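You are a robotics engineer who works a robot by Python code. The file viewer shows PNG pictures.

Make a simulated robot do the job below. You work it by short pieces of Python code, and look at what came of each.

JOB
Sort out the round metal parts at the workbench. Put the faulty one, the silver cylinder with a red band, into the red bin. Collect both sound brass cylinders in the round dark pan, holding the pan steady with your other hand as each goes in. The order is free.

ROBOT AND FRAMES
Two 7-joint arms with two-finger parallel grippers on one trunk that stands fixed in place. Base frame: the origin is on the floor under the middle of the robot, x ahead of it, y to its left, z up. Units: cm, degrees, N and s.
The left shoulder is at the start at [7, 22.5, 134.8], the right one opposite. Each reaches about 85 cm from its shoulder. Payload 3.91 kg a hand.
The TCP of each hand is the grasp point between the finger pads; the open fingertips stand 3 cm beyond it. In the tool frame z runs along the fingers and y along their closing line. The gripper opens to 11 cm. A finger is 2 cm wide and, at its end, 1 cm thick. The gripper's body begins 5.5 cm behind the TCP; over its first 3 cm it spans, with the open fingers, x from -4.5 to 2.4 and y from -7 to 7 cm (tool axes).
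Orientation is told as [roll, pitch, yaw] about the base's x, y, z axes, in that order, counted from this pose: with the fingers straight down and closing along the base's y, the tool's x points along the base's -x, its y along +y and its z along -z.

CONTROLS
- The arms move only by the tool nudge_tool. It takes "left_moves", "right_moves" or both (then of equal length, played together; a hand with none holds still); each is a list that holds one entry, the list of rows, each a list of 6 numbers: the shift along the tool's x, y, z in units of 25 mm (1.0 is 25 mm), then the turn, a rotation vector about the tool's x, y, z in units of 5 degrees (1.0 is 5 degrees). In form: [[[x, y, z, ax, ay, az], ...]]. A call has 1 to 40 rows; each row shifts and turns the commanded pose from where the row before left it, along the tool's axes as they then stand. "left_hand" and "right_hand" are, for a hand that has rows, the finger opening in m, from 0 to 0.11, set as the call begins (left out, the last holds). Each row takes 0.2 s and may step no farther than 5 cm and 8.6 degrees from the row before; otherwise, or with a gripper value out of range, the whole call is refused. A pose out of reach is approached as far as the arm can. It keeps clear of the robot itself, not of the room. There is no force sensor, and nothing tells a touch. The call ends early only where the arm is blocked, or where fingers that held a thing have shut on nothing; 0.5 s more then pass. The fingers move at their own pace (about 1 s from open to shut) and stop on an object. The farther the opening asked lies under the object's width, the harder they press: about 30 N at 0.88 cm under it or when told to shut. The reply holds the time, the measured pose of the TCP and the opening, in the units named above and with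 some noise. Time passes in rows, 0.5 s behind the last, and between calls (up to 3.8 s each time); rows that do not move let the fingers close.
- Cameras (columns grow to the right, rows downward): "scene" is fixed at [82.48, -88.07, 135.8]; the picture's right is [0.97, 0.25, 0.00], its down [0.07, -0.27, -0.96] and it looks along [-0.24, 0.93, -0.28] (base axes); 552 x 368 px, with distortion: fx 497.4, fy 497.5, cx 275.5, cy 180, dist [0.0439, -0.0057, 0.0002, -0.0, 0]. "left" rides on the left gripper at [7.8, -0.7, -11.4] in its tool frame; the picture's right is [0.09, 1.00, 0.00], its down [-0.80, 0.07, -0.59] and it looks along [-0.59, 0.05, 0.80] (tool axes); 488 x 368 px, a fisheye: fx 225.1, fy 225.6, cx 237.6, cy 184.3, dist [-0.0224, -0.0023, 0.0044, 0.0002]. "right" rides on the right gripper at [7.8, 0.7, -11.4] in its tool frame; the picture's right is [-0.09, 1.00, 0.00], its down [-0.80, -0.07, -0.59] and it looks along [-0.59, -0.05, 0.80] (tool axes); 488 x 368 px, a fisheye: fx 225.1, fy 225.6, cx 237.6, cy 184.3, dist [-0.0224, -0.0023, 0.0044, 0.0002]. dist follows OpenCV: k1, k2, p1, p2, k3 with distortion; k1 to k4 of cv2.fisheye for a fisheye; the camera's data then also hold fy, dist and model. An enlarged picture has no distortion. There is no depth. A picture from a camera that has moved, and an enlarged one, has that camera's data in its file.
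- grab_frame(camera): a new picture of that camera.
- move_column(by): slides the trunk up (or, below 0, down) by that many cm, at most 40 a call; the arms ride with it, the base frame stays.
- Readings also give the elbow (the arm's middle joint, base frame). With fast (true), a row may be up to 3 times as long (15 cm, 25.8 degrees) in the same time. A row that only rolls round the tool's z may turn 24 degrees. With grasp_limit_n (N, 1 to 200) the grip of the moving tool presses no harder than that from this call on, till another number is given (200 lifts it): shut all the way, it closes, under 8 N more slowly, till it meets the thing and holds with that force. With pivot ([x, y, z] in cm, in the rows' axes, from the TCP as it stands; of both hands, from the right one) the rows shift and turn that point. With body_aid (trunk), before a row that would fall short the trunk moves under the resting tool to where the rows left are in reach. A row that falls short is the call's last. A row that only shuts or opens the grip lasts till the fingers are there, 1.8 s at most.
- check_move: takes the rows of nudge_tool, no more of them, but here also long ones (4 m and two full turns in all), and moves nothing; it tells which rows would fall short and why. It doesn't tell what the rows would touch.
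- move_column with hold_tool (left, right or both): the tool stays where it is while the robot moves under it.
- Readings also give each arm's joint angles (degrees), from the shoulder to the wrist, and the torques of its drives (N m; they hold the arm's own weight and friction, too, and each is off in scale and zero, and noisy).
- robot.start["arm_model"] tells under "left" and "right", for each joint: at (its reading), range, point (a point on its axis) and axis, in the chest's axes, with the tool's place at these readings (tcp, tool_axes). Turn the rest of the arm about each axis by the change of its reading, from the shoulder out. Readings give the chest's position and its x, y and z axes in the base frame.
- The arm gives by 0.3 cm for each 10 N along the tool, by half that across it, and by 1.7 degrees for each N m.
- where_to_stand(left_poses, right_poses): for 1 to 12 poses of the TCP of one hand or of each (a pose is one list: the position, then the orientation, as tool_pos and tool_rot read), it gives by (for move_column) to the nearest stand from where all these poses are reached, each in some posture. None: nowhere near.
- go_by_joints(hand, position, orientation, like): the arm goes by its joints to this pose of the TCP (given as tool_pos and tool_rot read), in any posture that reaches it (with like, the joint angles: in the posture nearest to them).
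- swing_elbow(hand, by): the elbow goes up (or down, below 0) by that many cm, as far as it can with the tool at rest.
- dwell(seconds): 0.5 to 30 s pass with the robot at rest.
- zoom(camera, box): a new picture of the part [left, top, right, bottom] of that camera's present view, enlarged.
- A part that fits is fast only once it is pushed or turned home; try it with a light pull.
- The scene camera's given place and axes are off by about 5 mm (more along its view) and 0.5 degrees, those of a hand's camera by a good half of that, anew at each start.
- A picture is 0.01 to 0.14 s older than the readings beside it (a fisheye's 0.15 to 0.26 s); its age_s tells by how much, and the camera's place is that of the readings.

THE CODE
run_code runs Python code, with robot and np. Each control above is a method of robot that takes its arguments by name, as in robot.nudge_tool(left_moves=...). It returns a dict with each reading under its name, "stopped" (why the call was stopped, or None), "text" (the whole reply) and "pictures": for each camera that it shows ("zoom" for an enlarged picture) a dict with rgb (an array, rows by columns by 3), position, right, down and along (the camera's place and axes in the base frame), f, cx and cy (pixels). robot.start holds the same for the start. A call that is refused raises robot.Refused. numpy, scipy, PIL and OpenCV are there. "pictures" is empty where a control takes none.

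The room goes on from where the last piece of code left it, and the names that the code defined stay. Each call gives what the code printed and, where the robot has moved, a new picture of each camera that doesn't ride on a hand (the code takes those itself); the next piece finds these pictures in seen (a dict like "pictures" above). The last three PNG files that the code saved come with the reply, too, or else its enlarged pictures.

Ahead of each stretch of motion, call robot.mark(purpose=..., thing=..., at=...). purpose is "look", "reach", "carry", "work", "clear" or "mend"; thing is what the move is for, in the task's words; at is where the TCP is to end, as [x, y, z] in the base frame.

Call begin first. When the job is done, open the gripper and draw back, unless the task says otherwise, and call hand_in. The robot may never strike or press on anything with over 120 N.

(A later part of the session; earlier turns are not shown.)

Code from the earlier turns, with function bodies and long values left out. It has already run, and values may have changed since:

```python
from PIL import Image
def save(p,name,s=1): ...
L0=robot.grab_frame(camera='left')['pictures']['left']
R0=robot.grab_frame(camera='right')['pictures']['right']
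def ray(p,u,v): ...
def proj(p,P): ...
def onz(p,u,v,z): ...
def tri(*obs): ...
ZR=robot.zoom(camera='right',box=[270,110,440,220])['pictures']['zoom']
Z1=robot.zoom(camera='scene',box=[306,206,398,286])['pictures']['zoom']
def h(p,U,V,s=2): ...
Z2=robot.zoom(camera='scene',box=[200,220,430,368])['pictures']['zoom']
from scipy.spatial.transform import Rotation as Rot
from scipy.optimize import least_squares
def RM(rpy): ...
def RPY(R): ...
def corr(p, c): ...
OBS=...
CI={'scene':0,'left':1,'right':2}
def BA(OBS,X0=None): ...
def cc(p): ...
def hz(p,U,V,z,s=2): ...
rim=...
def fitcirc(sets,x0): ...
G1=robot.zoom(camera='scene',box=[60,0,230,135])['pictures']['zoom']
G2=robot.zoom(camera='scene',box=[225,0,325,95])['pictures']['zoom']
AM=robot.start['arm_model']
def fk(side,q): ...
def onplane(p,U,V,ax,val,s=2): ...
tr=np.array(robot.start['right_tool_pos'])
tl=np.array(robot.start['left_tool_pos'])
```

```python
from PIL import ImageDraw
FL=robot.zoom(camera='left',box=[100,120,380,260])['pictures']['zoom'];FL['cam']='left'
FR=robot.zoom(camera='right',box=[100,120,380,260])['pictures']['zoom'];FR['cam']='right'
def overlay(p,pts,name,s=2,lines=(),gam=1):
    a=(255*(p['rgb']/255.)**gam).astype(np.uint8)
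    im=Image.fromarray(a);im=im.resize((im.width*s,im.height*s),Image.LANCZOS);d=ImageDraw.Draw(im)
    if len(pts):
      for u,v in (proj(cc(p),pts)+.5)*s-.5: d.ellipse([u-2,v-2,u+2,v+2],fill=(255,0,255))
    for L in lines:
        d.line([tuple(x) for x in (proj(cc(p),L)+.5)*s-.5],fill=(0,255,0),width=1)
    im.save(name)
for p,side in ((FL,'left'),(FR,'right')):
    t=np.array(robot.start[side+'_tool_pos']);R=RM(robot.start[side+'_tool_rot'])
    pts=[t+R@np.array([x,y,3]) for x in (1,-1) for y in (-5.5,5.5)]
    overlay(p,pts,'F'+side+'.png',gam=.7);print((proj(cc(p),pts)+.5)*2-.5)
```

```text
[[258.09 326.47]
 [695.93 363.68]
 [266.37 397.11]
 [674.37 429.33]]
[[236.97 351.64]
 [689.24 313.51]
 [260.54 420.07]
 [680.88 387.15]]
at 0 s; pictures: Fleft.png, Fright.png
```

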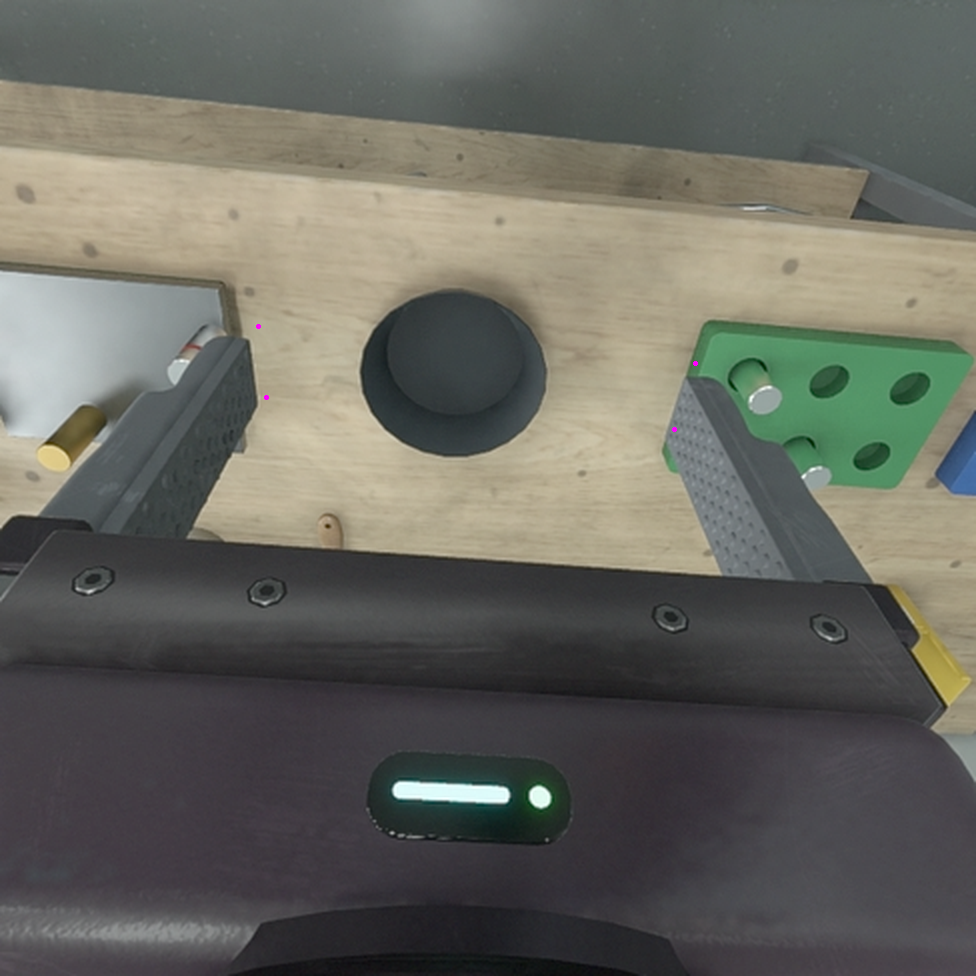

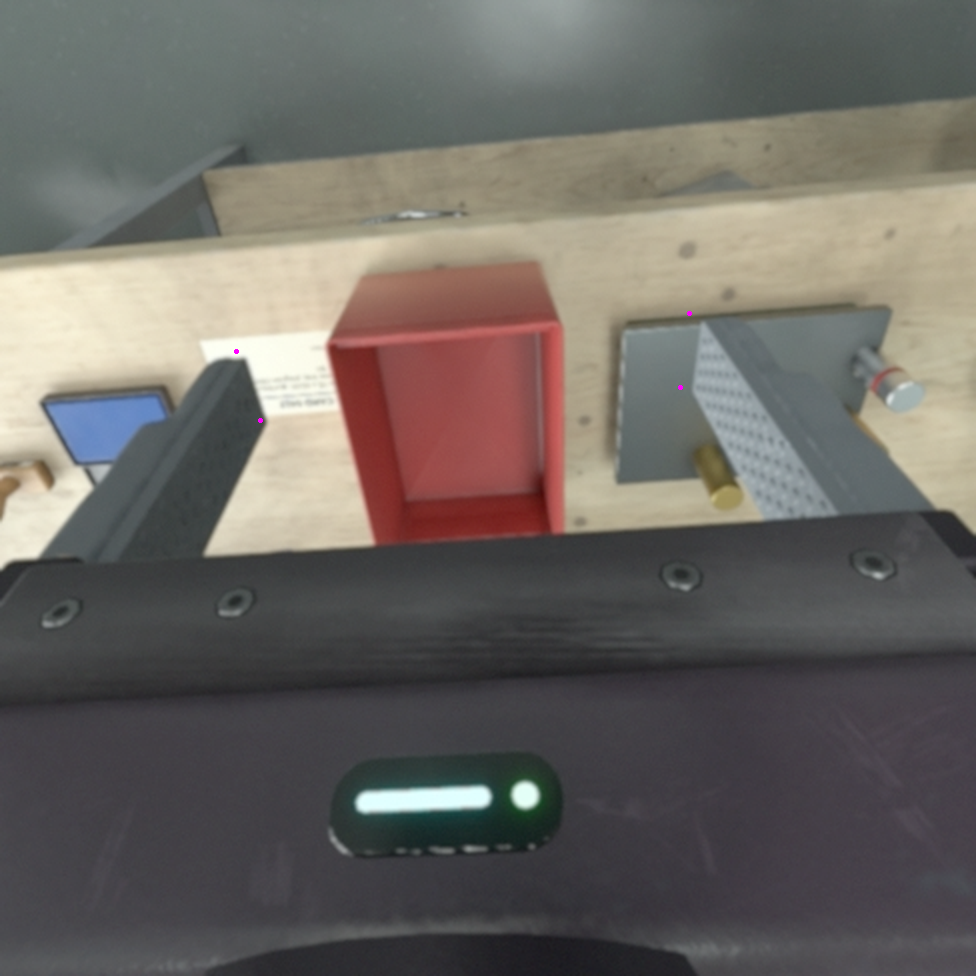

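```python
GF={'left':(FL,[(93,580),(266,591),(670,617),(829,628),(540,797),(248,339),(686,376),(257,404),(665,436)]),
    'right':(FR,[(61,613),(236,602),(681,576),(873,564),(525,795),(246,359),(701,320),(267,423),(693,391)])}
def BA(OBS,extra=None,verbose=True):
    names=list(OBS)
    x0=[np.zeros(18),[2.4,4.4,2.4,6.5,2.4,1,9.3,.9,3]]
    for n in names: x0.append(tri(*OBS[n])[0] if len(OBS[n])>1 else onz(*OBS[n][0],100))
    x0=np.concatenate(x0)
    def res(x):
        C=x[:18].reshape(3,6);g=x[18:27];P=dict(zip(names,x[27:].reshape(-1,3)))
        r=list(C[0]/[.5,.5,.8,.5,.5,.5])+list(C[1]/.25)+list(C[2]/.25)
        for n in names:
            for p,u,v in OBS[n]:
                sig=max(0.6,p['f']*0.0007)
                r+=list((proj(corr(p,C[CI[p['cam']]]),P[n])[0]-[u,v])/sig)
        G=np.array([[g[0],-g[1],-g[3]],[g[0],-g[2],-g[3]],[g[0],g[2],-g[3]],[g[0],g[1],-g[3]],[g[4],g[5],-g[6]],[g[7],-5.5,g[8]],[g[7],5.5,g[8]],[-g[7],-5.5,g[8]],[-g[7],5.5,g[8]]])
        for side,(p,uv) in GF.items():
            t=np.array(robot.start[side+'_tool_pos']);R=RM(robot.start[side+'_tool_rot'])
            r+=list(((proj(corr(p,C[CI[side]]),t+G@R.T)-((np.array(uv)+.5)/2-.5))/0.6).ravel())
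        r.append((g[8]-3)/.1)
        for pre in 'pkb':
            zs=np.array([P[n][2] for n in names if n[0]==pre and n[1:].isdigit()])
            r+=list((zs-zs.mean())/0.02)
        r.append((P['A'][2]-P['B'][2])/0.03)
        return np.array(r)
    s=least_squares(res,x0)
    C=s.x[:18].reshape(3,6);P=dict(zip(names,s.x[27:].reshape(-1,3)))
    sd=np.sqrt(np.diag(np.linalg.inv(s.jac.T@s.jac)))
    print('cost',s.cost,len(s.fun)-len(x0));print(C.round(2),s.x[18:27])
    for i,n in enumerate(names): print(n,P[n].round(2),sd[27+3*i:30+3*i].round(2))
    return C,P
C,P=BA(OBS)
print(fitcirc(list(rim.values())[:2],[72,17,95,7]))
zb=P['b1'][2]
print('bin far',hz(Z2,1030,357,zb),hz(Z2,1040,667,zb))
def circ(c,r,z): 
    a=np.linspace(0,2*np.pi,49);return np.stack([c[0]+r*np.cos(a),c[1]+r*np.sin(a),z+0*a],1)
overlay(Z1,[], 'o1.png',lines=[circ(P[n],1.25,P[n][2]-dz) for n in ('silver','A','B') for dz in (0,6)])
```

```text
cost 30.240511582098822 68
[[-0.13  1.02 -0.26  0.08  0.34 -0.04]
 [ 0.2  -0.14 -0.4   0.11 -0.02 -0.23]
 [-0.1  -0.    0.26  0.11  0.26  0.01]] [2.19 4.58 2.51 6.22 2.27 0.65 8.59 0.94 2.97]
silver [71.56 -0.02 99.26] [0.13 0.11 0.17]
A [ 79.78 -11.37  99.28] [0.14 0.07 0.15]
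B [76.7  -0.83 99.28] [0.15 0.24 0.15]
p1 [67.5   1.01 93.28] [0.12 0.07 0.15]
p2 [ 67.56 -19.    93.29] [0.11 0.05 0.15]
p3 [ 82.39 -18.96  93.3 ] [0.16 0.06 0.15]
p4 [82.47  0.91 93.29] [0.16 0.09 0.15]
k1 [ 63.01 -13.69  89.41] [0.12 0.07 0.17]
k2 [ 66.83 -10.06  89.41] [0.13 0.07 0.17]
k3 [63.13  1.46 89.41] [0.11 0.07 0.17]
k4 [61.79 21.48 89.41] [0.11 0.08 0.17]
k5 [84.82 32.19 89.41] [0.18 0.13 0.17]
k6 [ 90.18 -21.59  89.41] [0.2  0.08 0.17]
b1 [ 62.64 -24.81 101.8 ] [0.09 0.04 0.16]
b2 [ 62.62 -39.39 101.81] [0.09 0.07 0.16]
(array([73.32, 18.91, 93.92,  7.52]), array([-0.01,  0.01, -0.02,  0.  , -0.04, -0.03, -0.01,  0.  ,  0.04,  0.08,  0.05,  0.02,  0.03,  0.01,  0.02,  0.  ,  0.03,  0.02, -0.  , -0.02,
        0.02,  0.03, -0.02,  0.03,  0.07, -0.1 , -0.15, -0.06,  0.  ]))
bin far [ 85.67 -24.89 101.8 ] [ 85.75 -39.66 101.8 ]
at 0 s; pictures: o1.png
```

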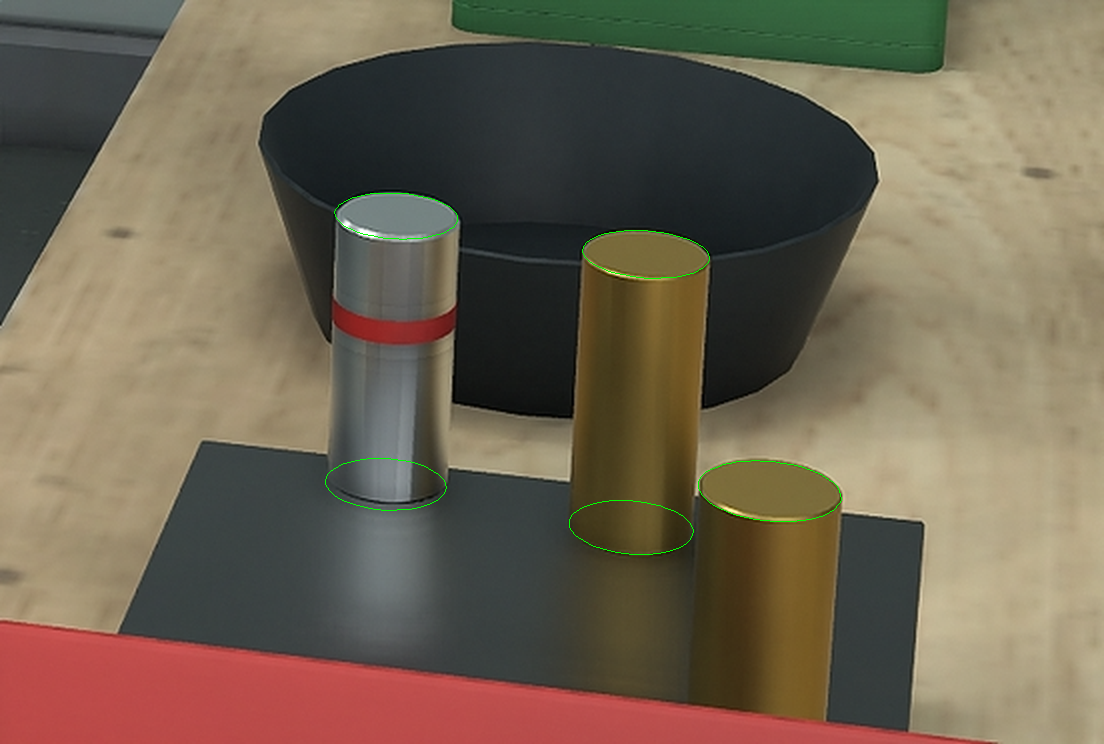

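```python
from scipy.spatial.transform import Slerp
from scipy.ndimage import gaussian_filter1d
def pose(p,rpy): return (np.array(p,float),RM(rpy))
def gpose(G,rpy,ahead): 
    R=RM(rpy);return (np.array(G,float)-R[:,2]*ahead,R)
def shift(ps,d): return (ps[0]+np.array(d,float),ps[1])
def back(ps,d): return (ps[0]-ps[1][:,2]*d,ps[1])
def lerp(a,b,t):
    return (a[0]+(b[0]-a[0])*t, a[1]@Rot.from_rotvec(Rot.from_matrix(a[1].T@b[1]).as_rotvec()*t).as_matrix())
def dist(a,b): return np.linalg.norm(a[0]-b[0]),np.degrees(Rot.from_matrix(a[1].T@b[1]).magnitude())
def dense(wps,blend=3.):
    out=[wps[0]];cur=wps[0]
    for i in range(1,len(wps)-1):
        a,b,c=wps[i-1:i+2]
        r=blend[i-1] if hasattr(blend,'__len__') else blend
        s=lerp(b,a,min(.5,r/max(dist(a,b)[0],1e-6)));e=lerp(b,c,min(.5,r/max(dist(b,c)[0],1e-6)))
        out+=[lerp(cur,s,t) for t in np.linspace(0,1,21)[1:]]
        out+=[lerp(lerp(s,b,t),lerp(b,e,t),t) for t in np.linspace(0,1,21)[1:]];cur=e
    out+=[lerp(cur,wps[-1],t) for t in np.linspace(0,1,21)[1:]]
    return out
def sample(wps,v=3.2,w=6.5,blend=3.,n=None,up=2.,down=3.):
    D=dense(wps,blend)
    ds=[max(d/v,a/w,1e-9) for d,a in (dist(x,y) for x,y in zip(D[:-1],D[1:]))]
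    S=np.concatenate([[0],np.cumsum(ds)])
    prof=lambda n:np.array([min(1,(k+.7)/up,(n-k-.4)/down) for k in range(n)])
    if n is None:
        n=1
        while prof(n).sum()<S[-1]: n+=1
    s=np.cumsum(prof(n));s=s/s[-1]*S[-1];out=[wps[0]]
    for x in s:
        i=min(np.searchsorted(S,x,side='right')-1,len(D)-2);out.append(lerp(D[i],D[i+1],min(1,(x-S[i])/(S[i+1]-S[i]))))
    return out
def rows(ps):
    return [[float(x) for x in np.concatenate([a[1].T@(b[0]-a[0])/2.5,np.degrees(Rot.from_matrix(a[1].T@b[1]).as_rotvec())/5])] for a,b in zip(ps[:-1],ps[1:])]
last=robot.start
def meas(side,r=None):
    r=r or last;return pose(r[side+'_tool_pos'],r[side+'_tool_rot'])
gS=gpose(P['silver']-[0,0,1.3],[0,-27,12],1.4)
pS=gpose([73,-32.2,89.8+4.7],[0,-27,0],1.4)
gA=gpose(P['A']-[0,0,1.4],[0,-50,10],1.2)
gB=gpose(P['B']-[0,0,1.4],[0,-50,20],1.2)
pA=gpose([74.6,16.7,94.4],[0,-50,30],1.2)
pB=gpose([70.4,18.8,94.4],[0,-50,30],1.2)
for dz in (15,20):
    W=[meas('right')]+[shift(x,[0,0,dz]) for x in [back(gS,8),gS,shift(gS,[0,0,11]),shift(pS,[0,0,15]),pS,shift(pS,[0,0,13]),back(gA,8),gA,shift(gA,[0,0,8]),shift(pA,[0,0,8]),pA,shift(pA,[0,0,8]),gB,shift(pB,[0,0,8]),pB]]
    print(robot.check_move(right_moves=[rows(W)])['text'])
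    for rpy in ([-19,-30,0],[-19,-35,-15]):
        gP=gpose([73.3,26,93],rpy,1.8)
        print(gP[1][:,2])
        print(robot.check_move(left_moves=[rows([meas('left'),shift(back(gP,8),[0,0,dz]),shift(gP,[0,0,dz])])])['text'])
```

```text
right hand would fall short: row 1, 2, 3, 4, 5, 6, 7, 8, 9, 10, 11, 12, 13, 14, 15 (row 1: joint 2, 5 at its end (1 is at the shoulder); short by 25.5 cm and 23.0 degrees; the last pose is in reach with the trunk moved by 5.0 cm; with body_aid the robot looks for a place from which the rows are in reach)
[ 0.47 -0.33 -0.82]
every row is in reach
[ 0.44 -0.45 -0.77]
every row is in reach
right hand would fall short: row 1, 2, 3, 4, 5, 6, 7, 8, 9, 10, 11, 12, 13, 14, 15 (row 1: joint 2, 5 at its end (1 is at the shoulder); short by 27.3 cm and 25.0 degrees; no clear posture reaches the last pose from here; it does with the tool turned by [8.0, 5.0, 11.0] degrees about the base axes; with body_aid the robot looks for a place from which the rows are in reach)
[ 0.47 -0.33 -0.82]
every row is in reach
[ 0.44 -0.45 -0.77]
every row is in reach
at 0 s; pictures: scene
```

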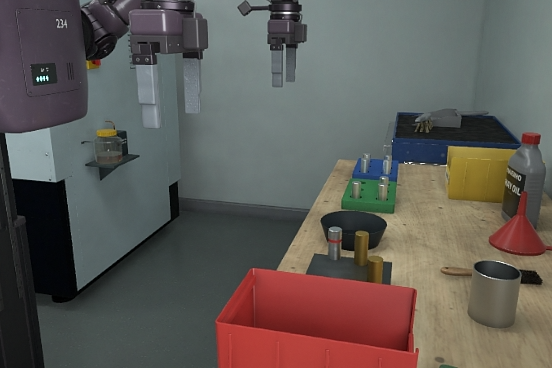

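```python
CH=np.array(robot.start['chest position']);CA=np.array(robot.start['chest axes']).T
def fkw(side,q,dz=0):
    t,R,pts=fk(side,q);o=CH+[0,0,dz]
    return o+CA@t,CA@R,o+pts@CA.T
print(fkw('right',AM['right']['at'])[0],robot.start['right_tool_pos'])
def ik(side,ps,q0,dz=0,reg=0.002):
    lo,hi=np.array(AM[side]['range']).T
    def res(q):
        t,R,_=fkw(side,q,dz)
        return np.concatenate([t-ps[0],np.degrees(Rot.from_matrix(R.T@ps[1]).as_rotvec())*.5,(q-q0)*reg])
    s=least_squares(res,np.clip(q0,lo+.01,hi-.01),bounds=(lo,hi),max_nfev=80)
    return s.x,np.linalg.norm(s.fun[:6])
rng=np.random.default_rng(0)
lo,hi=np.array(AM['right']['range']).T
for nm,ps in dict(gS=gS,pS=pS,gA=gA,pA=pA).items():
    out=[]
    for k in range(14):
        q0=rng.uniform(lo,hi)*.8
        q0[0:2]=([-70,140] if k%2 else [100,10])
        if k==1:q0=np.array(AM['right']['at'])
        out.append(ik('right',ps,q0,-20))
    print(nm)
    for fam in (0,1):
        for q,e in sorted(out[fam::2],key=lambda x:x[1])[:3]: print('  ',q.round(0),round(e,2))
```

```text
[ 52.88 -29.12 127.97] [53.44, -29.39, 127.58]
gS
   [ 58. -14. -12.  60. -13. -92.  20.] 0.0
   [ 64. -23. -14.  47.  58. -85. -44.] 0.0
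   [ 63. -12.  -9.  52. -46. -89.  50.] 0.0
   [-66. 147.  68.  91. -48.  -0. 137.] 12.62
   [-66. 147.  68.  91. -48.  -0. 137.] 12.62
   [-66. 147.  68.  91. -48.  -0. 137.] 12.62
pS
   [ 102.   35. -107.   53.  -62.    5.  111.] 0.0
   [ 77.  31. -42.  44. -78. -39.  84.] 0.0
   [ 113.   -9.  134.   58.   49.   18. -148.] 0.0
   [ 78.  31. -47.  44. -77. -36.  86.] 0.0
   [-66. 147.  48.  62. -48.  17. 127.] 0.78
   [-66. 147.  48.  62. -48.  17. 127.] 0.78
gA
   [ 94.  22. -97.  58. -42. -15. 112.] 0.0
   [ 52.  -2.  -9.  63. -14. -64.  15.] 0.0
   [ 57.   7. -19.  60. -31. -59.  40.] 0.0
   [-66. 147.  54.  82. -27.  -9. 130.] 7.21
   [-66. 147.  54.  82. -27.  -9. 130.] 7.21
   [-66. 147.  54.  82. -27.  -9. 130.] 7.21
pA
   [ 58. -23. -21.  42.  -6. -52.   9.] 0.0
   [ 84. -12. -80.  32. -39. -19.  88.] 0.0
   [ 68. -14. -42.  37. -28. -43.  47.] 0.0
   [-66. 147.  60. 100. -18. -10. 124.] 21.21
   [-66. 147.  60. 100. -18. -10. 124.] 21.21
   [-66. 147.  60. 100. -18. -10. 123.] 21.21
at 0 s; pictures: none, as the robot has not moved
```

```python
def pl(ps): return [float(x) for x in np.concatenate([ps[0],RPY(ps[1])])]
for G in ([74.6,16.7,94.4],[70.4,18.8,94.4],[73.5,15.8,94.4]):
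  for yaw in (25,35,45):
    s=[]
    for t in (45,50,55,60,65):
        ps=gpose(G,[0,-t,yaw],1.2)
        wr=ps[0]-19*ps[1][:,2]
        s.append((t,round(float(np.hypot(wr[0]-7,wr[1]+22.5)),1),robot.where_to_stand(right_poses=[pl(ps),pl(shift(ps,[0,0,6]))])['by']))
    print(G,yaw,s)
```

```text
[74.6, 16.7, 94.4] 25 [(45, 63.9, None), (50, 62.7, None), (55, 61.7, None), (60, 60.7, -40.0), (65, 59.9, -40.0)]
[74.6, 16.7, 94.4] 35 [(45, 63.9, None), (50, 62.7, None), (55, 61.7, -20.0), (60, 60.7, -20.0), (65, 59.9, -30.0)]
[74.6, 16.7, 94.4] 45 [(45, 64.4, None), (50, 63.3, None), (55, 62.3, -30.0), (60, 61.4, -20.0), (65, 60.6, -30.0)]
[70.4, 18.8, 94.4] 25 [(45, 61.6, None), (50, 60.4, None), (55, 59.3, None), (60, 58.4, -10.0), (65, 57.6, -10.0)]
[70.4, 18.8, 94.4] 35 [(45, 61.4, None), (50, 60.2, None), (55, 59.1, -10.0), (60, 58.2, -10.0), (65, 57.4, -10.0)]
[70.4, 18.8, 94.4] 45 [(45, 61.8, -20.0), (50, 60.6, -20.0), (55, 59.6, -20.0), (60, 58.7, -30.0), (65, 57.9, -30.0)]
[73.5, 15.8, 94.4] 25 [(45, 62.5, None), (50, 61.3, -30.0), (55, 60.3, -40.0), (60, 59.3, -10.0), (65, 58.5, -40.0)]
[73.5, 15.8, 94.4] 35 [(45, 62.5, None), (50, 61.3, -20.0), (55, 60.3, -20.0), (60, 59.3, -30.0), (65, 58.5, -30.0)]
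[73.5, 15.8, 94.4] 45 [(45, 63.1, None), (50, 61.9, -20.0), (55, 60.9, -20.0), (60, 60.0, -20.0), (65, 59.3, -30.0)]
at 0 s; pictures: scene
```

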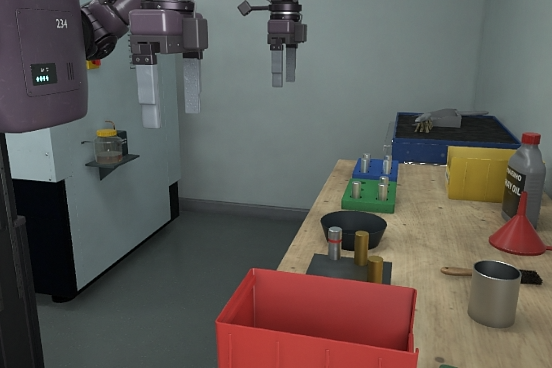

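```python
gS=gpose(P['silver']-[0,0,1.3],[0,-30,18],1.4)
pS=gpose([72.5,-32.2,89.8+4.7],[0,-30,0],1.4)
gA=gpose(P['A']-[0,0,1.4],[0,-58,15],1.2)
gB=gpose(P['B']-[0,0,1.4],[0,-58,25],1.2)
pA=gpose([74.8,16.6,94.4],[0,-58,40],1.2)
pB=gpose([70.2,18.8,94.4],[0,-58,40],1.2)
K=[back(gS,8),gS,shift(gS,[0,0,11]),shift(pS,[0,0,15]),pS,back(gA,8),gA,shift(pA,[0,0,8]),pA,gB,shift(pB,[0,0,8]),pB]
for dz in (15,18,20,22,25):
    print(dz,[robot.where_to_stand(right_poses=[pl(shift(k,[0,0,dz]))])['by'] for k in K])
q=np.array([95,10,-90,55,-50,-10,100.])
for k in K:
    q,e=ik('right',k,q,-20);print(q.round(),round(e,2),fkw('right',q,-20)[2][3:6].ravel())
```

```text
15 [0.0, 0.0, 0.0, 0.0, 0.0, 0.0, -10.0, 0.0, -10.0, -10.0, None, 0.0]
18 [0.0, 0.0, 0.0, 0.0, 0.0, 0.0, -10.0, 0.0, -10.0, -10.0, -10.0, 0.0]
20 [0.0, 0.0, 0.0, 0.0, 0.0, 0.0, 0.0, 0.0, -10.0, 0.0, -10.0, -20.0]
22 [0.0, 0.0, 0.0, 0.0, 0.0, 0.0, 0.0, 0.0, 0.0, 0.0, -10.0, -30.0]
25 [0.0, 0.0, 0.0, 0.0, 0.0, 0.0, 0.0, 0.0, 0.0, 0.0, None, None]
[105.  11. -86.  59. -77.  -7. 121.] 0.0 [ 35.82 -26.12 122.49  55.11  -6.14 129.22  58.06  -4.4  122.55]
[ 98.   5. -91.  47. -68.  -6. 114.] 0.0 [ 36.72 -22.78 119.26  58.83  -4.94 122.24  61.86  -3.17 115.62]
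[110.  -3. -91.  32. -77.   3. 109.] 0.0 [ 35.09 -18.89 124.93  58.12  -4.06 133.05  61.86  -3.17 126.62]
[111.  31. -92.  44. -79.  -0. 102.] 0.0 [ 31.89 -36.36 124.28  58.56 -32.24 133.66  62.3  -32.2  127.16]
[ 96.  40. -93.  58. -64.  -6. 108.] 0.0 [ 31.16 -40.11 117.24  58.78 -32.94 118.74  62.3  -32.2  112.16]
[ 93.  41. -91.  86. -39. -24. 109.] 0.0 [ 30.9  -40.56 116.29  52.33 -21.69 117.31  56.69 -17.56 112.82]
[ 90.  28. -94.  65. -31. -18. 103.] 0.0 [ 34.3  -34.95 114.53  58.24 -19.46 112.8   63.24 -15.81 108.58]
[ 94.  -3. -93.  45. -33.  -4.  98.] 0.0 [ 36.77 -18.84 116.69  57.23   1.1  117.13  61.68   5.59 113.1 ]
[ 86.  -4. -96.  44. -25.  -6.  96.] 0.0 [ 36.7  -18.47 112.58  57.32   1.   109.11  61.68   5.59 105.1 ]
[ 90.  21. -94.  68. -30. -17. 103.] 0.0 [ 35.62 -31.54 114.7   56.8  -12.45 112.8   61.18  -8.06 108.58]
[ 94.   0. -91.  59. -35. -13. 103.] 0.0 [ 36.92 -20.54 116.78  53.57   2.67 117.3   57.08   7.79 113.1 ]
[ 87.  -0. -97.  57. -26. -15. 100.] 0.0 [ 36.9  -20.3  112.84  53.7    2.52 109.23  57.08   7.79 105.1 ]
at 0 s; pictures: scene
```

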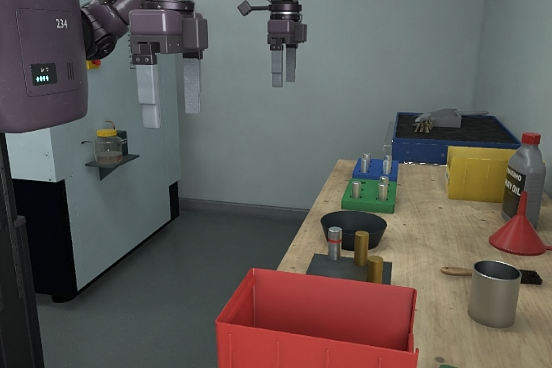

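```python
pre=back(gS,8)
robot.mark(purpose='reach',thing='silver cylinder with a red band',at=pl(gS)[:3])
t=pl(shift(pre,[0,0,20]))
try:
    last=robot.go_by_joints(hand='right',position=t[:3],orientation=t[3:],like=[105,11,-90,59,-75,-5,121])
    print(last['text'])
except robot.Refused as e: print('refused',e)
```

```text
time_s: 6.1
left_tool_pos: [56.45, 19.2, 127.83]
left_tool_rot: [0.0, 0.0, -0.1]
left_grip_width: 11.0
left_joint angles: [132.8, 20.3, -128.1, 73.4, -83.9, 43.2, 131.7]
left_joint torques: [15.63, -0.25, 4.67, -6.08, -0.13, 0.11, 0.03]
left_elbow: [29.03, 31.66, 153.49]
right_tool_pos: [67.25, -1.44, 126.1]
right_tool_rot: [0.3, -29.9, 17.9]
right_grip_width: 10.98
right_joint angles: [105.1, 11.9, -85.8, 61.9, -77.7, -6.4, 122.1]
right_joint torques: [21.61, 1.68, 6.41, 0.35, 0.76, -0.31, -0.16]
right_elbow: [35.97, -26.74, 142.69]
trunk travel left (down, up): [-84.3, 9.7]
chest position: [0.64, 0.11, 134.79]
chest axes: [[1.0, 0.0, -0.0051], [0.0, 1.0, -0.0005], [0.0051, 0.0005, 1.0]]
at 6 s; pictures: scene
```

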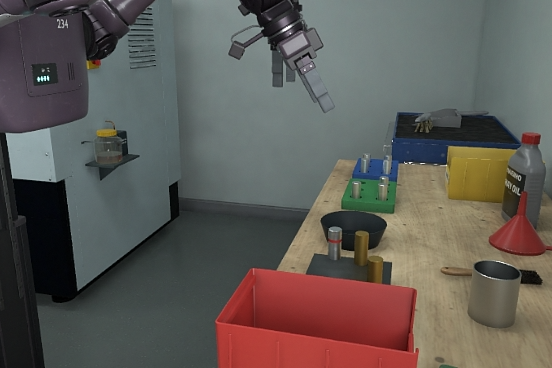

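```python
def grab(cam):
    p=robot.grab_frame(camera=cam)['pictures'][cam];p['cam']=cam;return p
def zoom(cam,box):
    p=robot.zoom(camera=cam,box=[int(b) for b in box])['pictures']['zoom'];p['cam']=cam;return p
R1=grab('right');save(R1,'R1.png',2)
K=[back(gS,8),gS,shift(gS,[0,0,11]),shift(pS,[0,0,15]),pS,shift(pS,[0,0,13]),back(gA,8),gA,shift(gA,[0,0,8]),shift(pA,[0,0,8]),pA,shift(pA,[0,0,6]),back(gB,7),gB,shift(pB,[0,0,8]),pB]
for dz in (16,18,20,22,24):
    print(dz,robot.check_move(right_moves=[rows([meas('right')]+[shift(k,[0,0,dz]) for k in K])])['text'])
```

```text
16 right hand would fall short: row 15, 16 (row 15: the arm would meet the other arm; short by 1.5 cm and 1.0 degrees; another posture of the arm reaches the last pose; with body_aid the robot looks for a place from which the rows are in reach)
18 right hand would fall short: row 15, 16 (row 15: the arm would meet the other arm; short by 1.6 cm and 1.0 degrees; another posture of the arm reaches the last pose; with body_aid the robot looks for a place from which the rows are in reach)
20 right hand would fall short: row 15, 16 (row 15: the arm would meet the other arm; short by 1.6 cm and 1.0 degrees; the last pose is in reach with the trunk moved by 5.0 cm; with body_aid the robot looks for a place from which the rows are in reach)
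22 right hand would fall short: row 15, 16 (row 15: the arm would meet the other arm; short by 1.6 cm and 1.0 degrees; the last pose is in reach with the trunk moved by 5.0 cm; with body_aid the robot looks for a place from which the rows are in reach)
24 right hand would fall short: row 15, 16 (row 15: the arm would meet the other arm; short by 1.6 cm and 1.0 degrees; the last pose is in reach with the trunk moved by 5.0 cm; with body_aid the robot looks for a place from which the rows are in reach)
at 6 s; pictures: scene, R1.png
```

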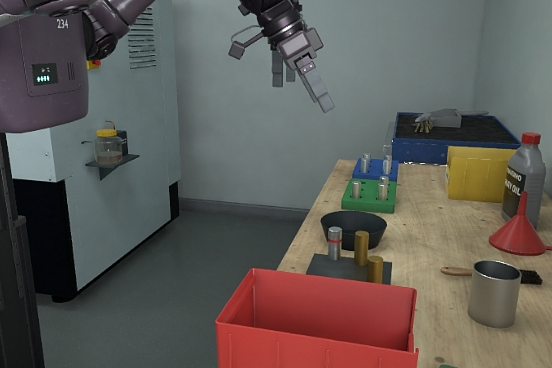

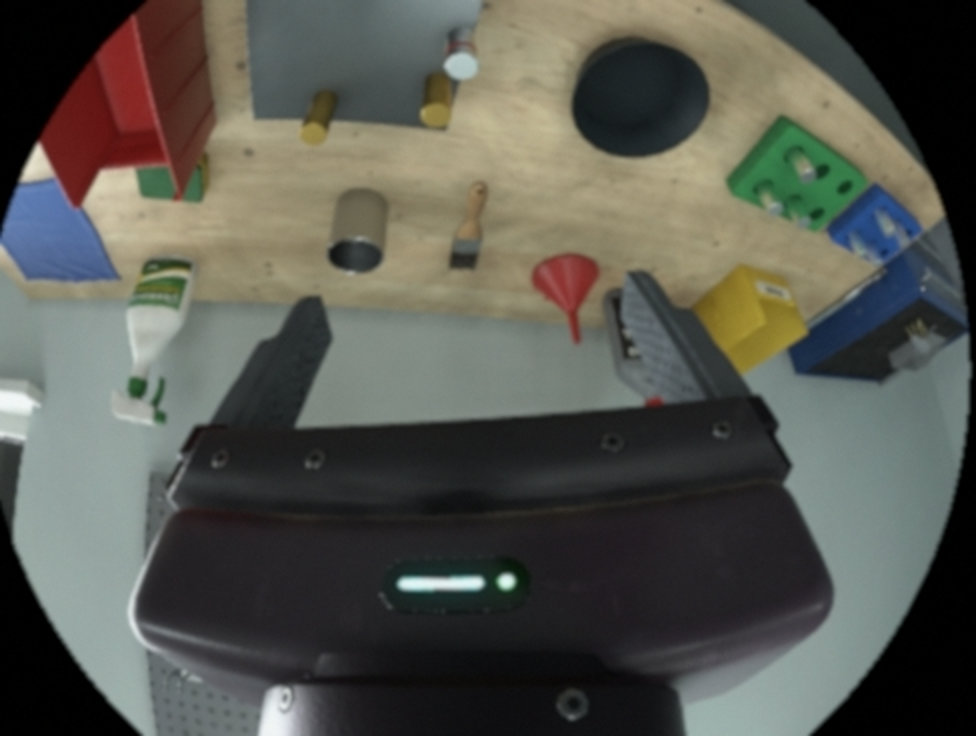

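```python
R1z=zoom('right',[120,0,270,100])
last=robot.move_column(by=-20);print(last['text'])
R2=grab('right')
R2z=zoom('right',[150,40,310,200])
cyl=lambda ns:[circ(P[n],1.25,P[n][2]-dz) for n in ns for dz in (0,6)]
overlay(R1z,[],'R1z.png',lines=cyl(['silver','A','B']))
overlay(R2,[],'R2.png',lines=cyl(['silver','A','B']))
overlay(R2z,[],'R2z.png',lines=cyl(['silver','B']))
```

```text
time_s: 9.1
left_tool_pos: [56.45, 19.03, 107.84]
left_tool_rot: [0.0, 0.0, -0.1]
left_grip_width: 11.0
left_joint angles: [132.8, 20.1, -128.5, 73.2, -83.7, 43.5, 131.7]
left_joint torques: [14.81, -0.03, 3.87, -5.3, -0.02, 0.04, 0.18]
left_elbow: [28.92, 31.25, 133.16]
right_tool_pos: [66.93, -1.39, 106.15]
right_tool_rot: [0.3, -29.9, 17.9]
right_grip_width: 10.98
right_joint angles: [105.1, 11.9, -85.9, 61.9, -77.7, -6.4, 122.1]
right_joint torques: [21.44, 1.65, 5.87, -0.11, 0.97, -0.19, -0.22]
right_elbow: [35.61, -26.68, 122.81]
trunk travel left (down, up): [-64.3, 29.7]
chest position: [0.51, 0.07, 114.73]
chest axes: [[1.0, 0.0, -0.0049], [0.0, 1.0, -0.0004], [0.0049, 0.0004, 1.0]]
at 9 s; pictures: scene, R1z.png, R2.png, R2z.png
```

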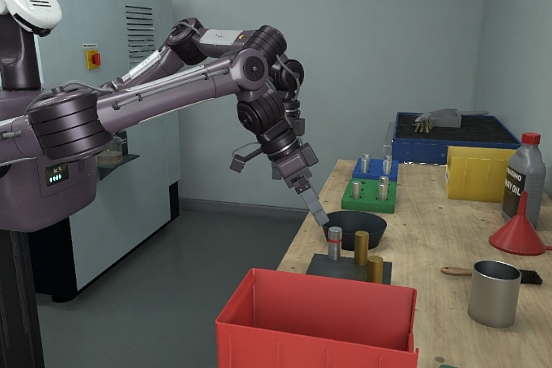

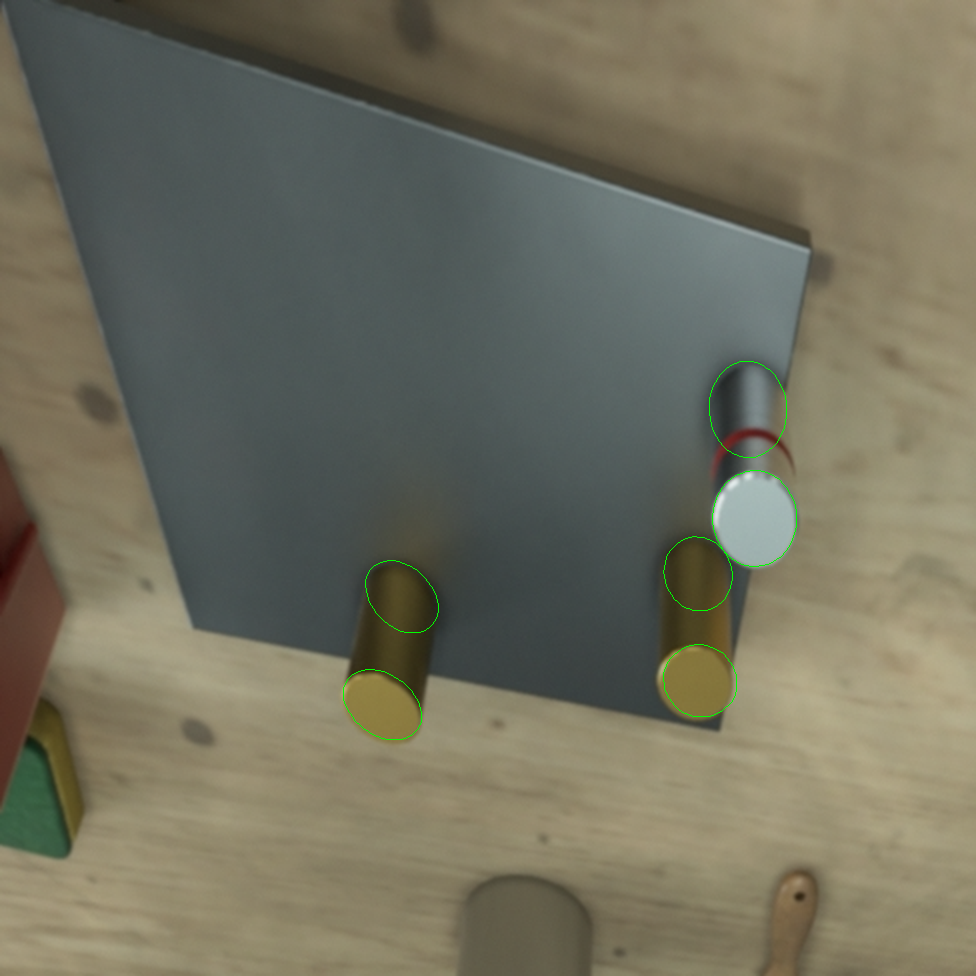

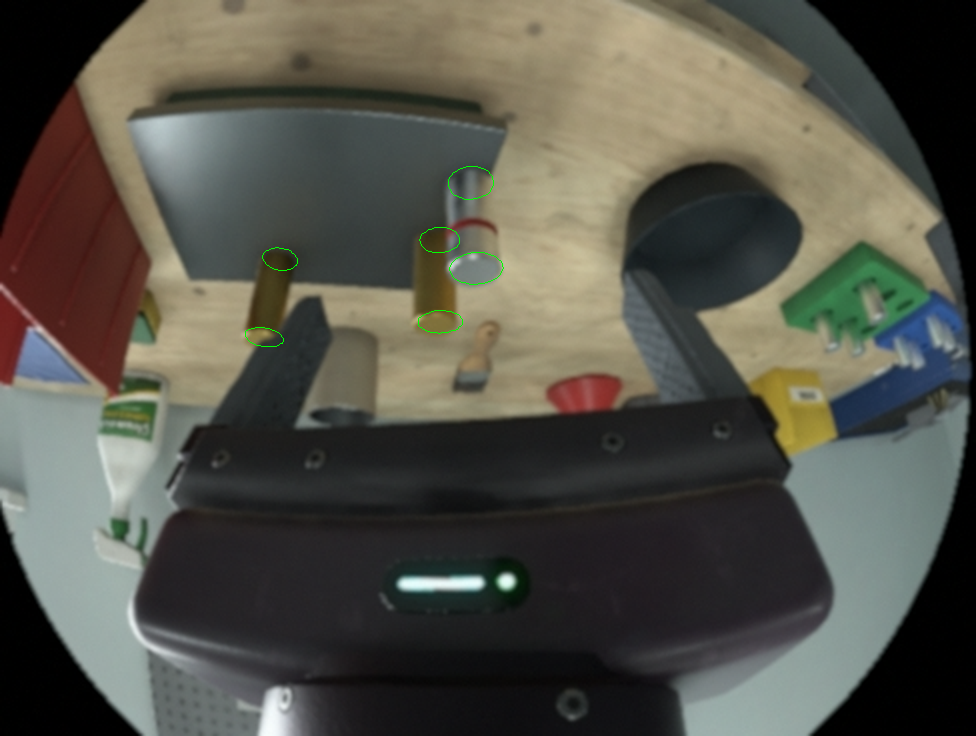

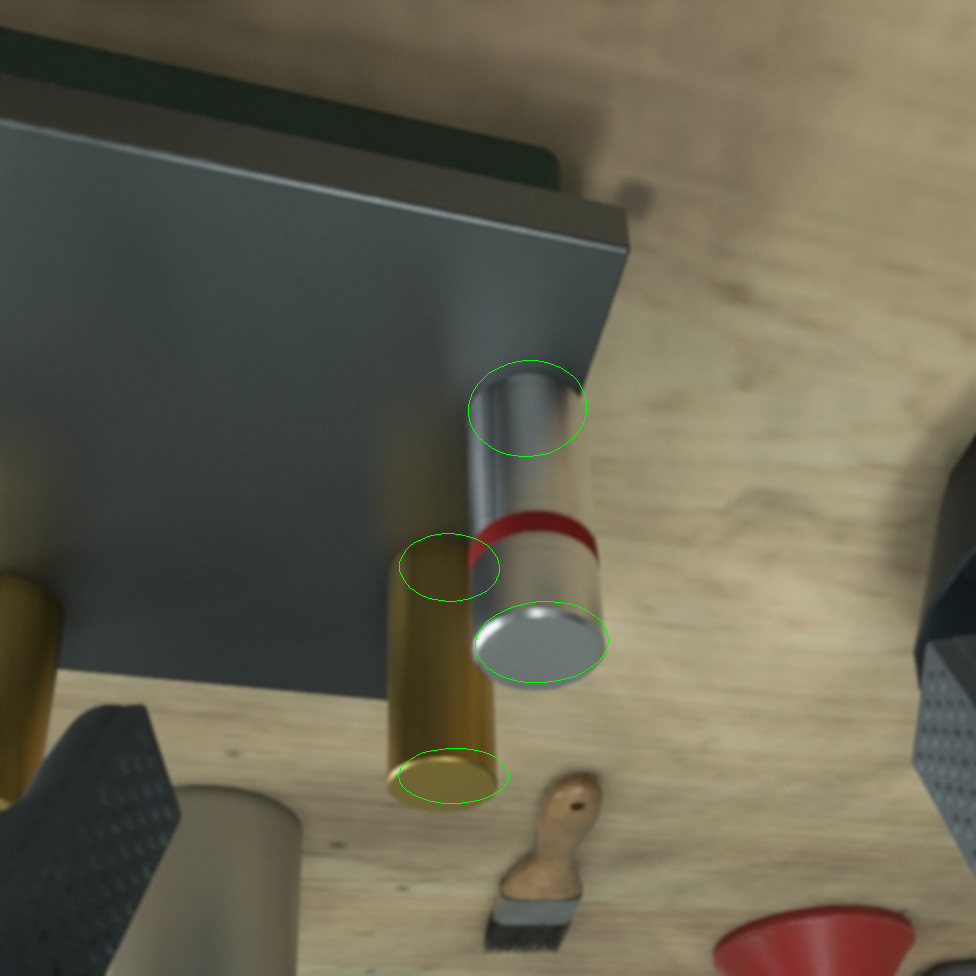

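```python
OBS['silver']=[h(Z1,398,214),h(ZR,412,511),h(R1z,755,521),h(R2z,540,648)]
OBS['A']+=[h(R1z,382,708)]
OBS['B']+=[h(R1z,696,684),h(R2z,442,784)]
OBS['p1']+=[h(R1z,811,250),h(R2z,629,251)]
OBS['p3']+=[h(R1z,193,629)]
OBS['p4']+=[h(R1z,720,731)]
OBS['k6']+=[h(R1z,198,732)]
C,P=BA(OBS)
for i in range(3):
    r=robot.grab_frame(camera='right');print(r.get('right_tool_pos'),r['pictures']['right']['position'])
print(R2z['position'],R2['position'])
```

```text
cost 41.64723762764394 88
[[-0.16  0.79 -0.27 -0.    0.38 -0.18]
 [ 0.21 -0.16 -0.45 -0.07 -0.07 -0.28]
 [-0.1  -0.03  0.21 -0.12  0.24 -0.03]] [2.2  4.61 2.53 6.23 2.28 0.66 8.62 0.94 2.92]
silver [71.63 -0.04 99.36] [0.08 0.03 0.08]
A [ 79.85 -11.4   99.48] [0.09 0.04 0.08]
B [76.8  -1.06 99.49] [0.09 0.03 0.08]
p1 [67.59  0.93 93.44] [0.07 0.04 0.09]
p2 [ 67.65 -19.04  93.45] [0.08 0.04 0.1 ]
p3 [ 82.53 -19.    93.47] [0.1  0.04 0.1 ]
p4 [82.56  0.97 93.46] [0.11 0.05 0.1 ]
k1 [ 63.13 -13.73  89.53] [0.09 0.06 0.11]
k2 [ 66.95 -10.11  89.53] [0.1  0.06 0.11]
k3 [63.24  1.41 89.53] [0.08 0.06 0.11]
k4 [61.89 21.42 89.53] [0.08 0.05 0.11]
k5 [84.92 32.16 89.53] [0.13 0.09 0.11]
k6 [ 90.31 -21.64  89.53] [0.13 0.06 0.11]
b1 [ 62.7  -24.84 101.94] [0.07 0.04 0.12]
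b2 [ 62.68 -39.4  101.95] [0.07 0.05 0.12]
None [ 54.92  -4.68 112.04]
None [ 54.92  -4.68 112.04]
None [ 54.92  -4.68 112.04]
[ 54.92  -4.68 112.04] [ 54.92  -4.68 112.04]
at 9 s; pictures: none, as the robot has not moved
```

```python
CMD={'left':meas('left'),'right':meas('right')}
def go(right=None,left=None,rh=None,lh=None,limit=None,v=3.2,w=6.5,blend=3.,check=True,**kw):
    global last
    W={s:[CMD[s]]+list(x) for s,x in (('right',right),('left',left)) if x is not None}
    n=max(len(sample(x,v,w,blend,**kw))-1 for x in W.values())
    a={s+'_moves':[rows(sample(x,v,w,blend,n=n,**kw))] for s,x in W.items()}
    if check:
        t=robot.check_move(**a)['text']
        if 'every row is in reach' not in t: raise RuntimeError(t)
    if rh is not None:a['right_hand']=rh
    if lh is not None:a['left_hand']=lh
    if limit:a['grasp_limit_n']=limit
    last=robot.nudge_tool(**a)
    for s,x in W.items(): CMD[s]=x[-1]
    report(W,n)
    if last['stopped']: raise RuntimeError(last['text'])
def report(sides,n=0):
    for s in sides:
        m=meas(s);print(s,'rows',n,'t',last['time_s'],m[0],last[s+'_tool_rot'],'err',m[0]-CMD[s][0],np.degrees(Rot.from_matrix(m[1]@CMD[s][1].T).as_rotvec()),'grip',last[s+'_grip_width'],last[s+'_joint angles'],last[s+'_joint torques'],'elbow',last[s+'_elbow'],'chest',last['chest position'],last['stopped'])
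def grip(side,wd,limit=None):
    global last
    a={side+'_moves':[[[0]*6]],side+'_hand':wd}
    if limit:a['grasp_limit_n']=limit
    last=robot.nudge_tool(**a);report([side])
gS=gpose(P['silver']-[0,0,1.4],[0,-30,18],1.3)
go(right=[gS],rh=0.05,v=2.0)
R3z=zoom('right',[160,70,320,230]);overlay(R3z,[],'R3z.png',lines=cyl(['silver']))
S3=zoom('scene',[290,190,400,290]);save(S3,'S3.png',2)
```

```text
right rows 7 t 11.1 [ 71.73  -0.31 101.73] [-3.5, -31.5, 18.8] err [ 0.72 -0.07  2.65] [-2.38 -2.37 -0.99] grip 5.06 [101.6, 4.8, -89.6, 49.5, -71.5, -9.5, 116.0] [24.13, 0.96, 5.01, -0.11, 0.73, -0.31, -0.23] elbow [36.48, -22.76, 120.69] chest [1.22, 0.25, 114.69] stopped in row 7 (right hand): the arm was blocked; the commanded pose is now the measured one
Traceback (most recent call last):
  File "code19", line 27, in <module>
    go(right=[gS],rh=0.05,v=2.0)
    ~~^^^^^^^^^^^^^^^^^^^^^^^^^^
  File "code19", line 17, in go
    if last['stopped']: raise RuntimeError(last['text'])
                        ^^^^^^^^^^^^^^^^^^^^^^^^^^^^^^^^
RuntimeError: time_s: 11.1
left_tool_pos: [57.34, 19.35, 107.27]
left_tool_rot: [-0.1, 0.5, 0.1]
left_grip_width: 11.0
left_joint angles: [132.5, 19.7, -128.8, 72.3, -83.8, 43.7, 131.2]
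left_joint torques: [16.55, -0.68, 4.05, -5.9, -0.38, 0.16, 0.02]
left_elbow: [29.09, 31.07, 133.54]
right_tool_pos: [71.73, -0.31, 101.73]
right_tool_rot: [-3.5, -31.5, 18.8]
right_grip_width: 5.06
right_joint angles: [101.6, 4.8, -89.6, 49.5, -71.5, -9.5, 116.0]
right_joint torques: [24.13, 0.96, 5.01, -0.11, 0.73, -0.31, -0.23]
right_elbow: [36.48, -22.76, 120.69]
right joints allow a turn about the tool's z of: [210.0, -330.0]
trunk travel left (down, up): [-64.4, 29.6]
chest position: [1.22, 0.25, 114.69]
chest axes: [[0.9999, 0.0011, -0.01], [-0.0011, 1.0, -0.0016], [0.01, 0.0016, 0.9999]]
stopped in row 7 (right hand): the arm was blocked; the commanded pose is now the measured one
at 11 s; pictures: scene
```

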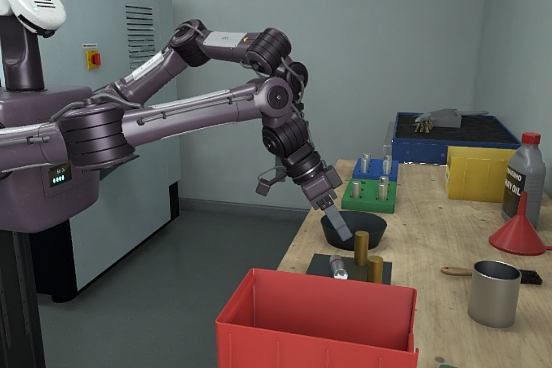

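```python
S3=zoom('scene',[290,190,400,290]);overlay(S3,[],'S3.png',lines=cyl(['silver','A','B']))
R3=grab('right');overlay(R3,[],'R3.png',lines=cyl(['silver','A','B']))
L3=grab('left');overlay(L3,[],'L3.png',lines=cyl(['silver','A','B']))
print(R3['position'],L3['position'])
print(np.array(rows(sample([pose([66.93,-1.39,106.15],[0.3,-29.9,17.9]),gS],2.0))))
print(gS)
```

```text
[ 58.94  -3.2  107.75] [ 49.09  18.7  119.1 ]
[[-0.   -0.01  0.24  0.   -0.   -0.  ]
 [-0.01 -0.01  0.58  0.01 -0.   -0.  ]
 [-0.01 -0.02  0.69  0.01 -0.   -0.  ]
 [-0.01 -0.02  0.69  0.01 -0.   -0.  ]
 [-0.01 -0.01  0.59  0.01 -0.   -0.  ]
 [-0.01 -0.01  0.37  0.01 -0.   -0.  ]
 [-0.   -0.    0.14  0.   -0.   -0.  ]]
(array([71.01, -0.24, 99.08]), array([[-0.82, -0.31,  0.48],
       [-0.27,  0.95,  0.15],
       [-0.5 , -0.  , -0.87]]))
at 11 s; pictures: S3.png, R3.png, L3.png
```

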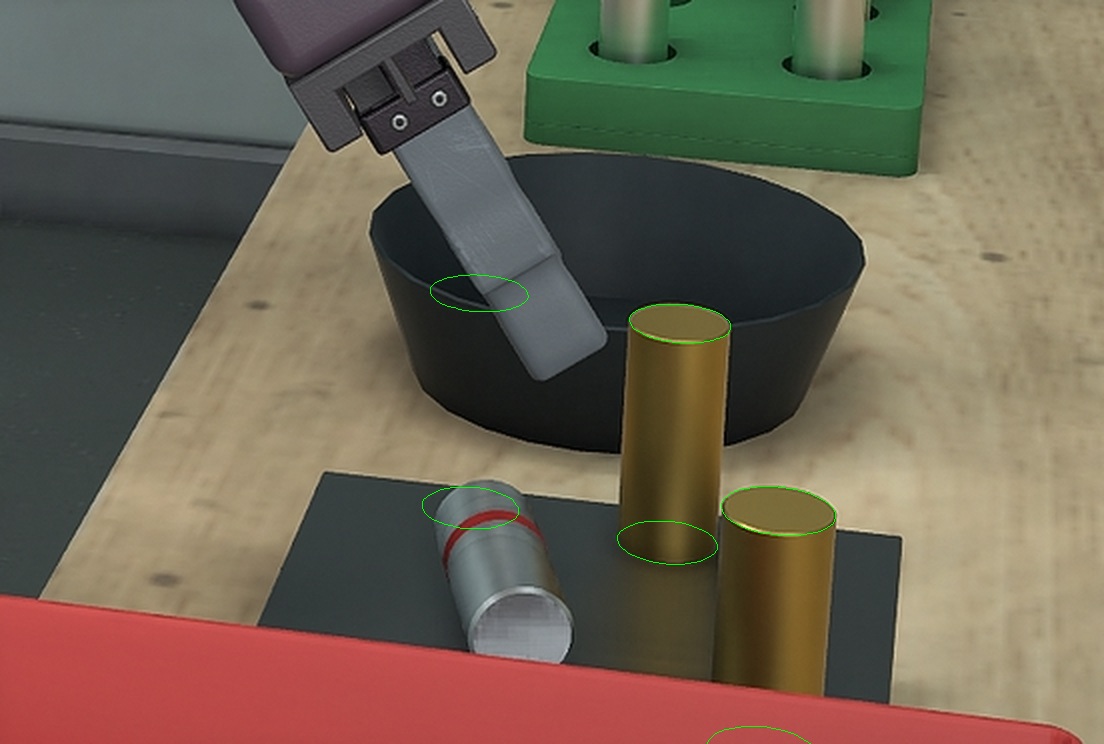

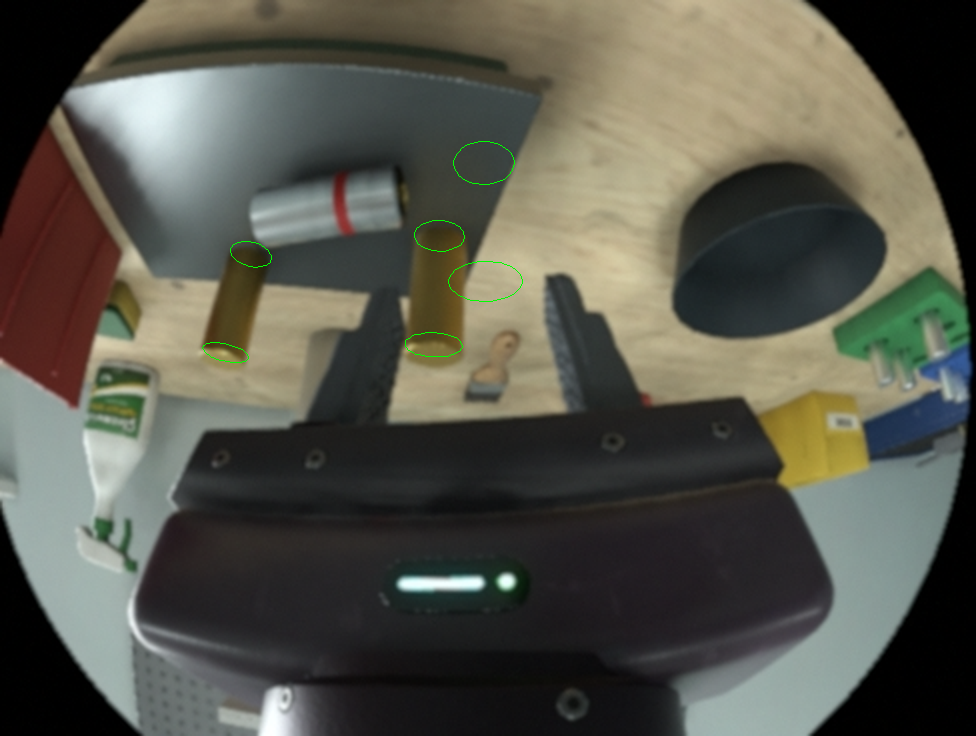

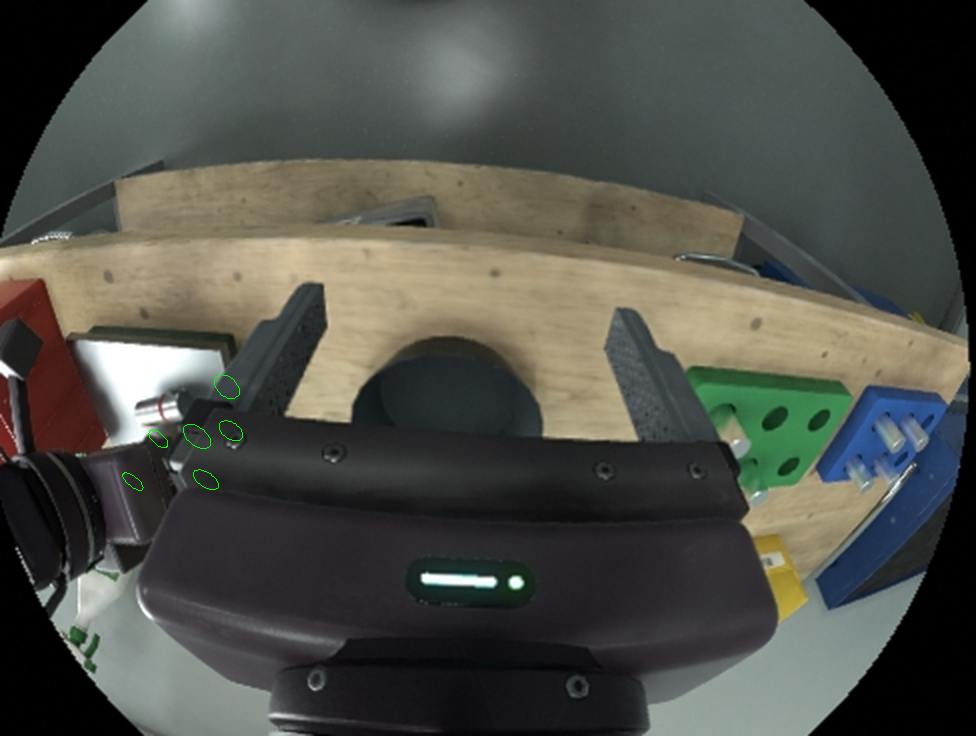

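```python
last=robot.dwell(seconds=0.5);print(last['text'])
R4z=zoom('right',[100,40,260,200]);save(R4z,'R4z.png',2)
S4=zoom('scene',[306,220,398,290]);save(S4,'S4.png',2)
L4z=zoom('left',[30,155,130,245]);save(L4z,'L4z.png',2)
print(R4z['position'],L4z['position'])
```

```text
time_s: 11.7
left_tool_pos: [56.76, 19.13, 107.7]
left_tool_rot: [0.0, 0.2, 0.0]
left_grip_width: 11.0
left_joint angles: [132.6, 20.0, -128.5, 72.9, -83.7, 43.4, 131.5]
left_joint torques: [16.06, 0.1, 4.1, -4.76, -0.23, 0.0, 0.12]
left_elbow: [28.84, 31.23, 133.26]
right_tool_pos: [71.24, -0.43, 102.38]
right_tool_rot: [-2.9, -31.7, 18.6]
right_grip_width: 5.06
right_joint angles: [101.6, 5.3, -89.1, 50.2, -71.5, -9.4, 116.2]
right_joint torques: [22.63, 1.21, 5.86, 0.61, 0.79, -0.28, -0.15]
right_elbow: [36.64, -23.24, 120.71]
trunk travel left (down, up): [-64.4, 29.6]
chest position: [0.76, -0.08, 114.75]
chest axes: [[1.0, 0.0, -0.0062], [0.0, 1.0, -0.0007], [0.0062, 0.0007, 1.0]]
[ 58.96  -3.29 107.95] [ 48.8   18.62 119.07]
at 12 s; pictures: scene, R4z.png, S4.png, L4z.png
```

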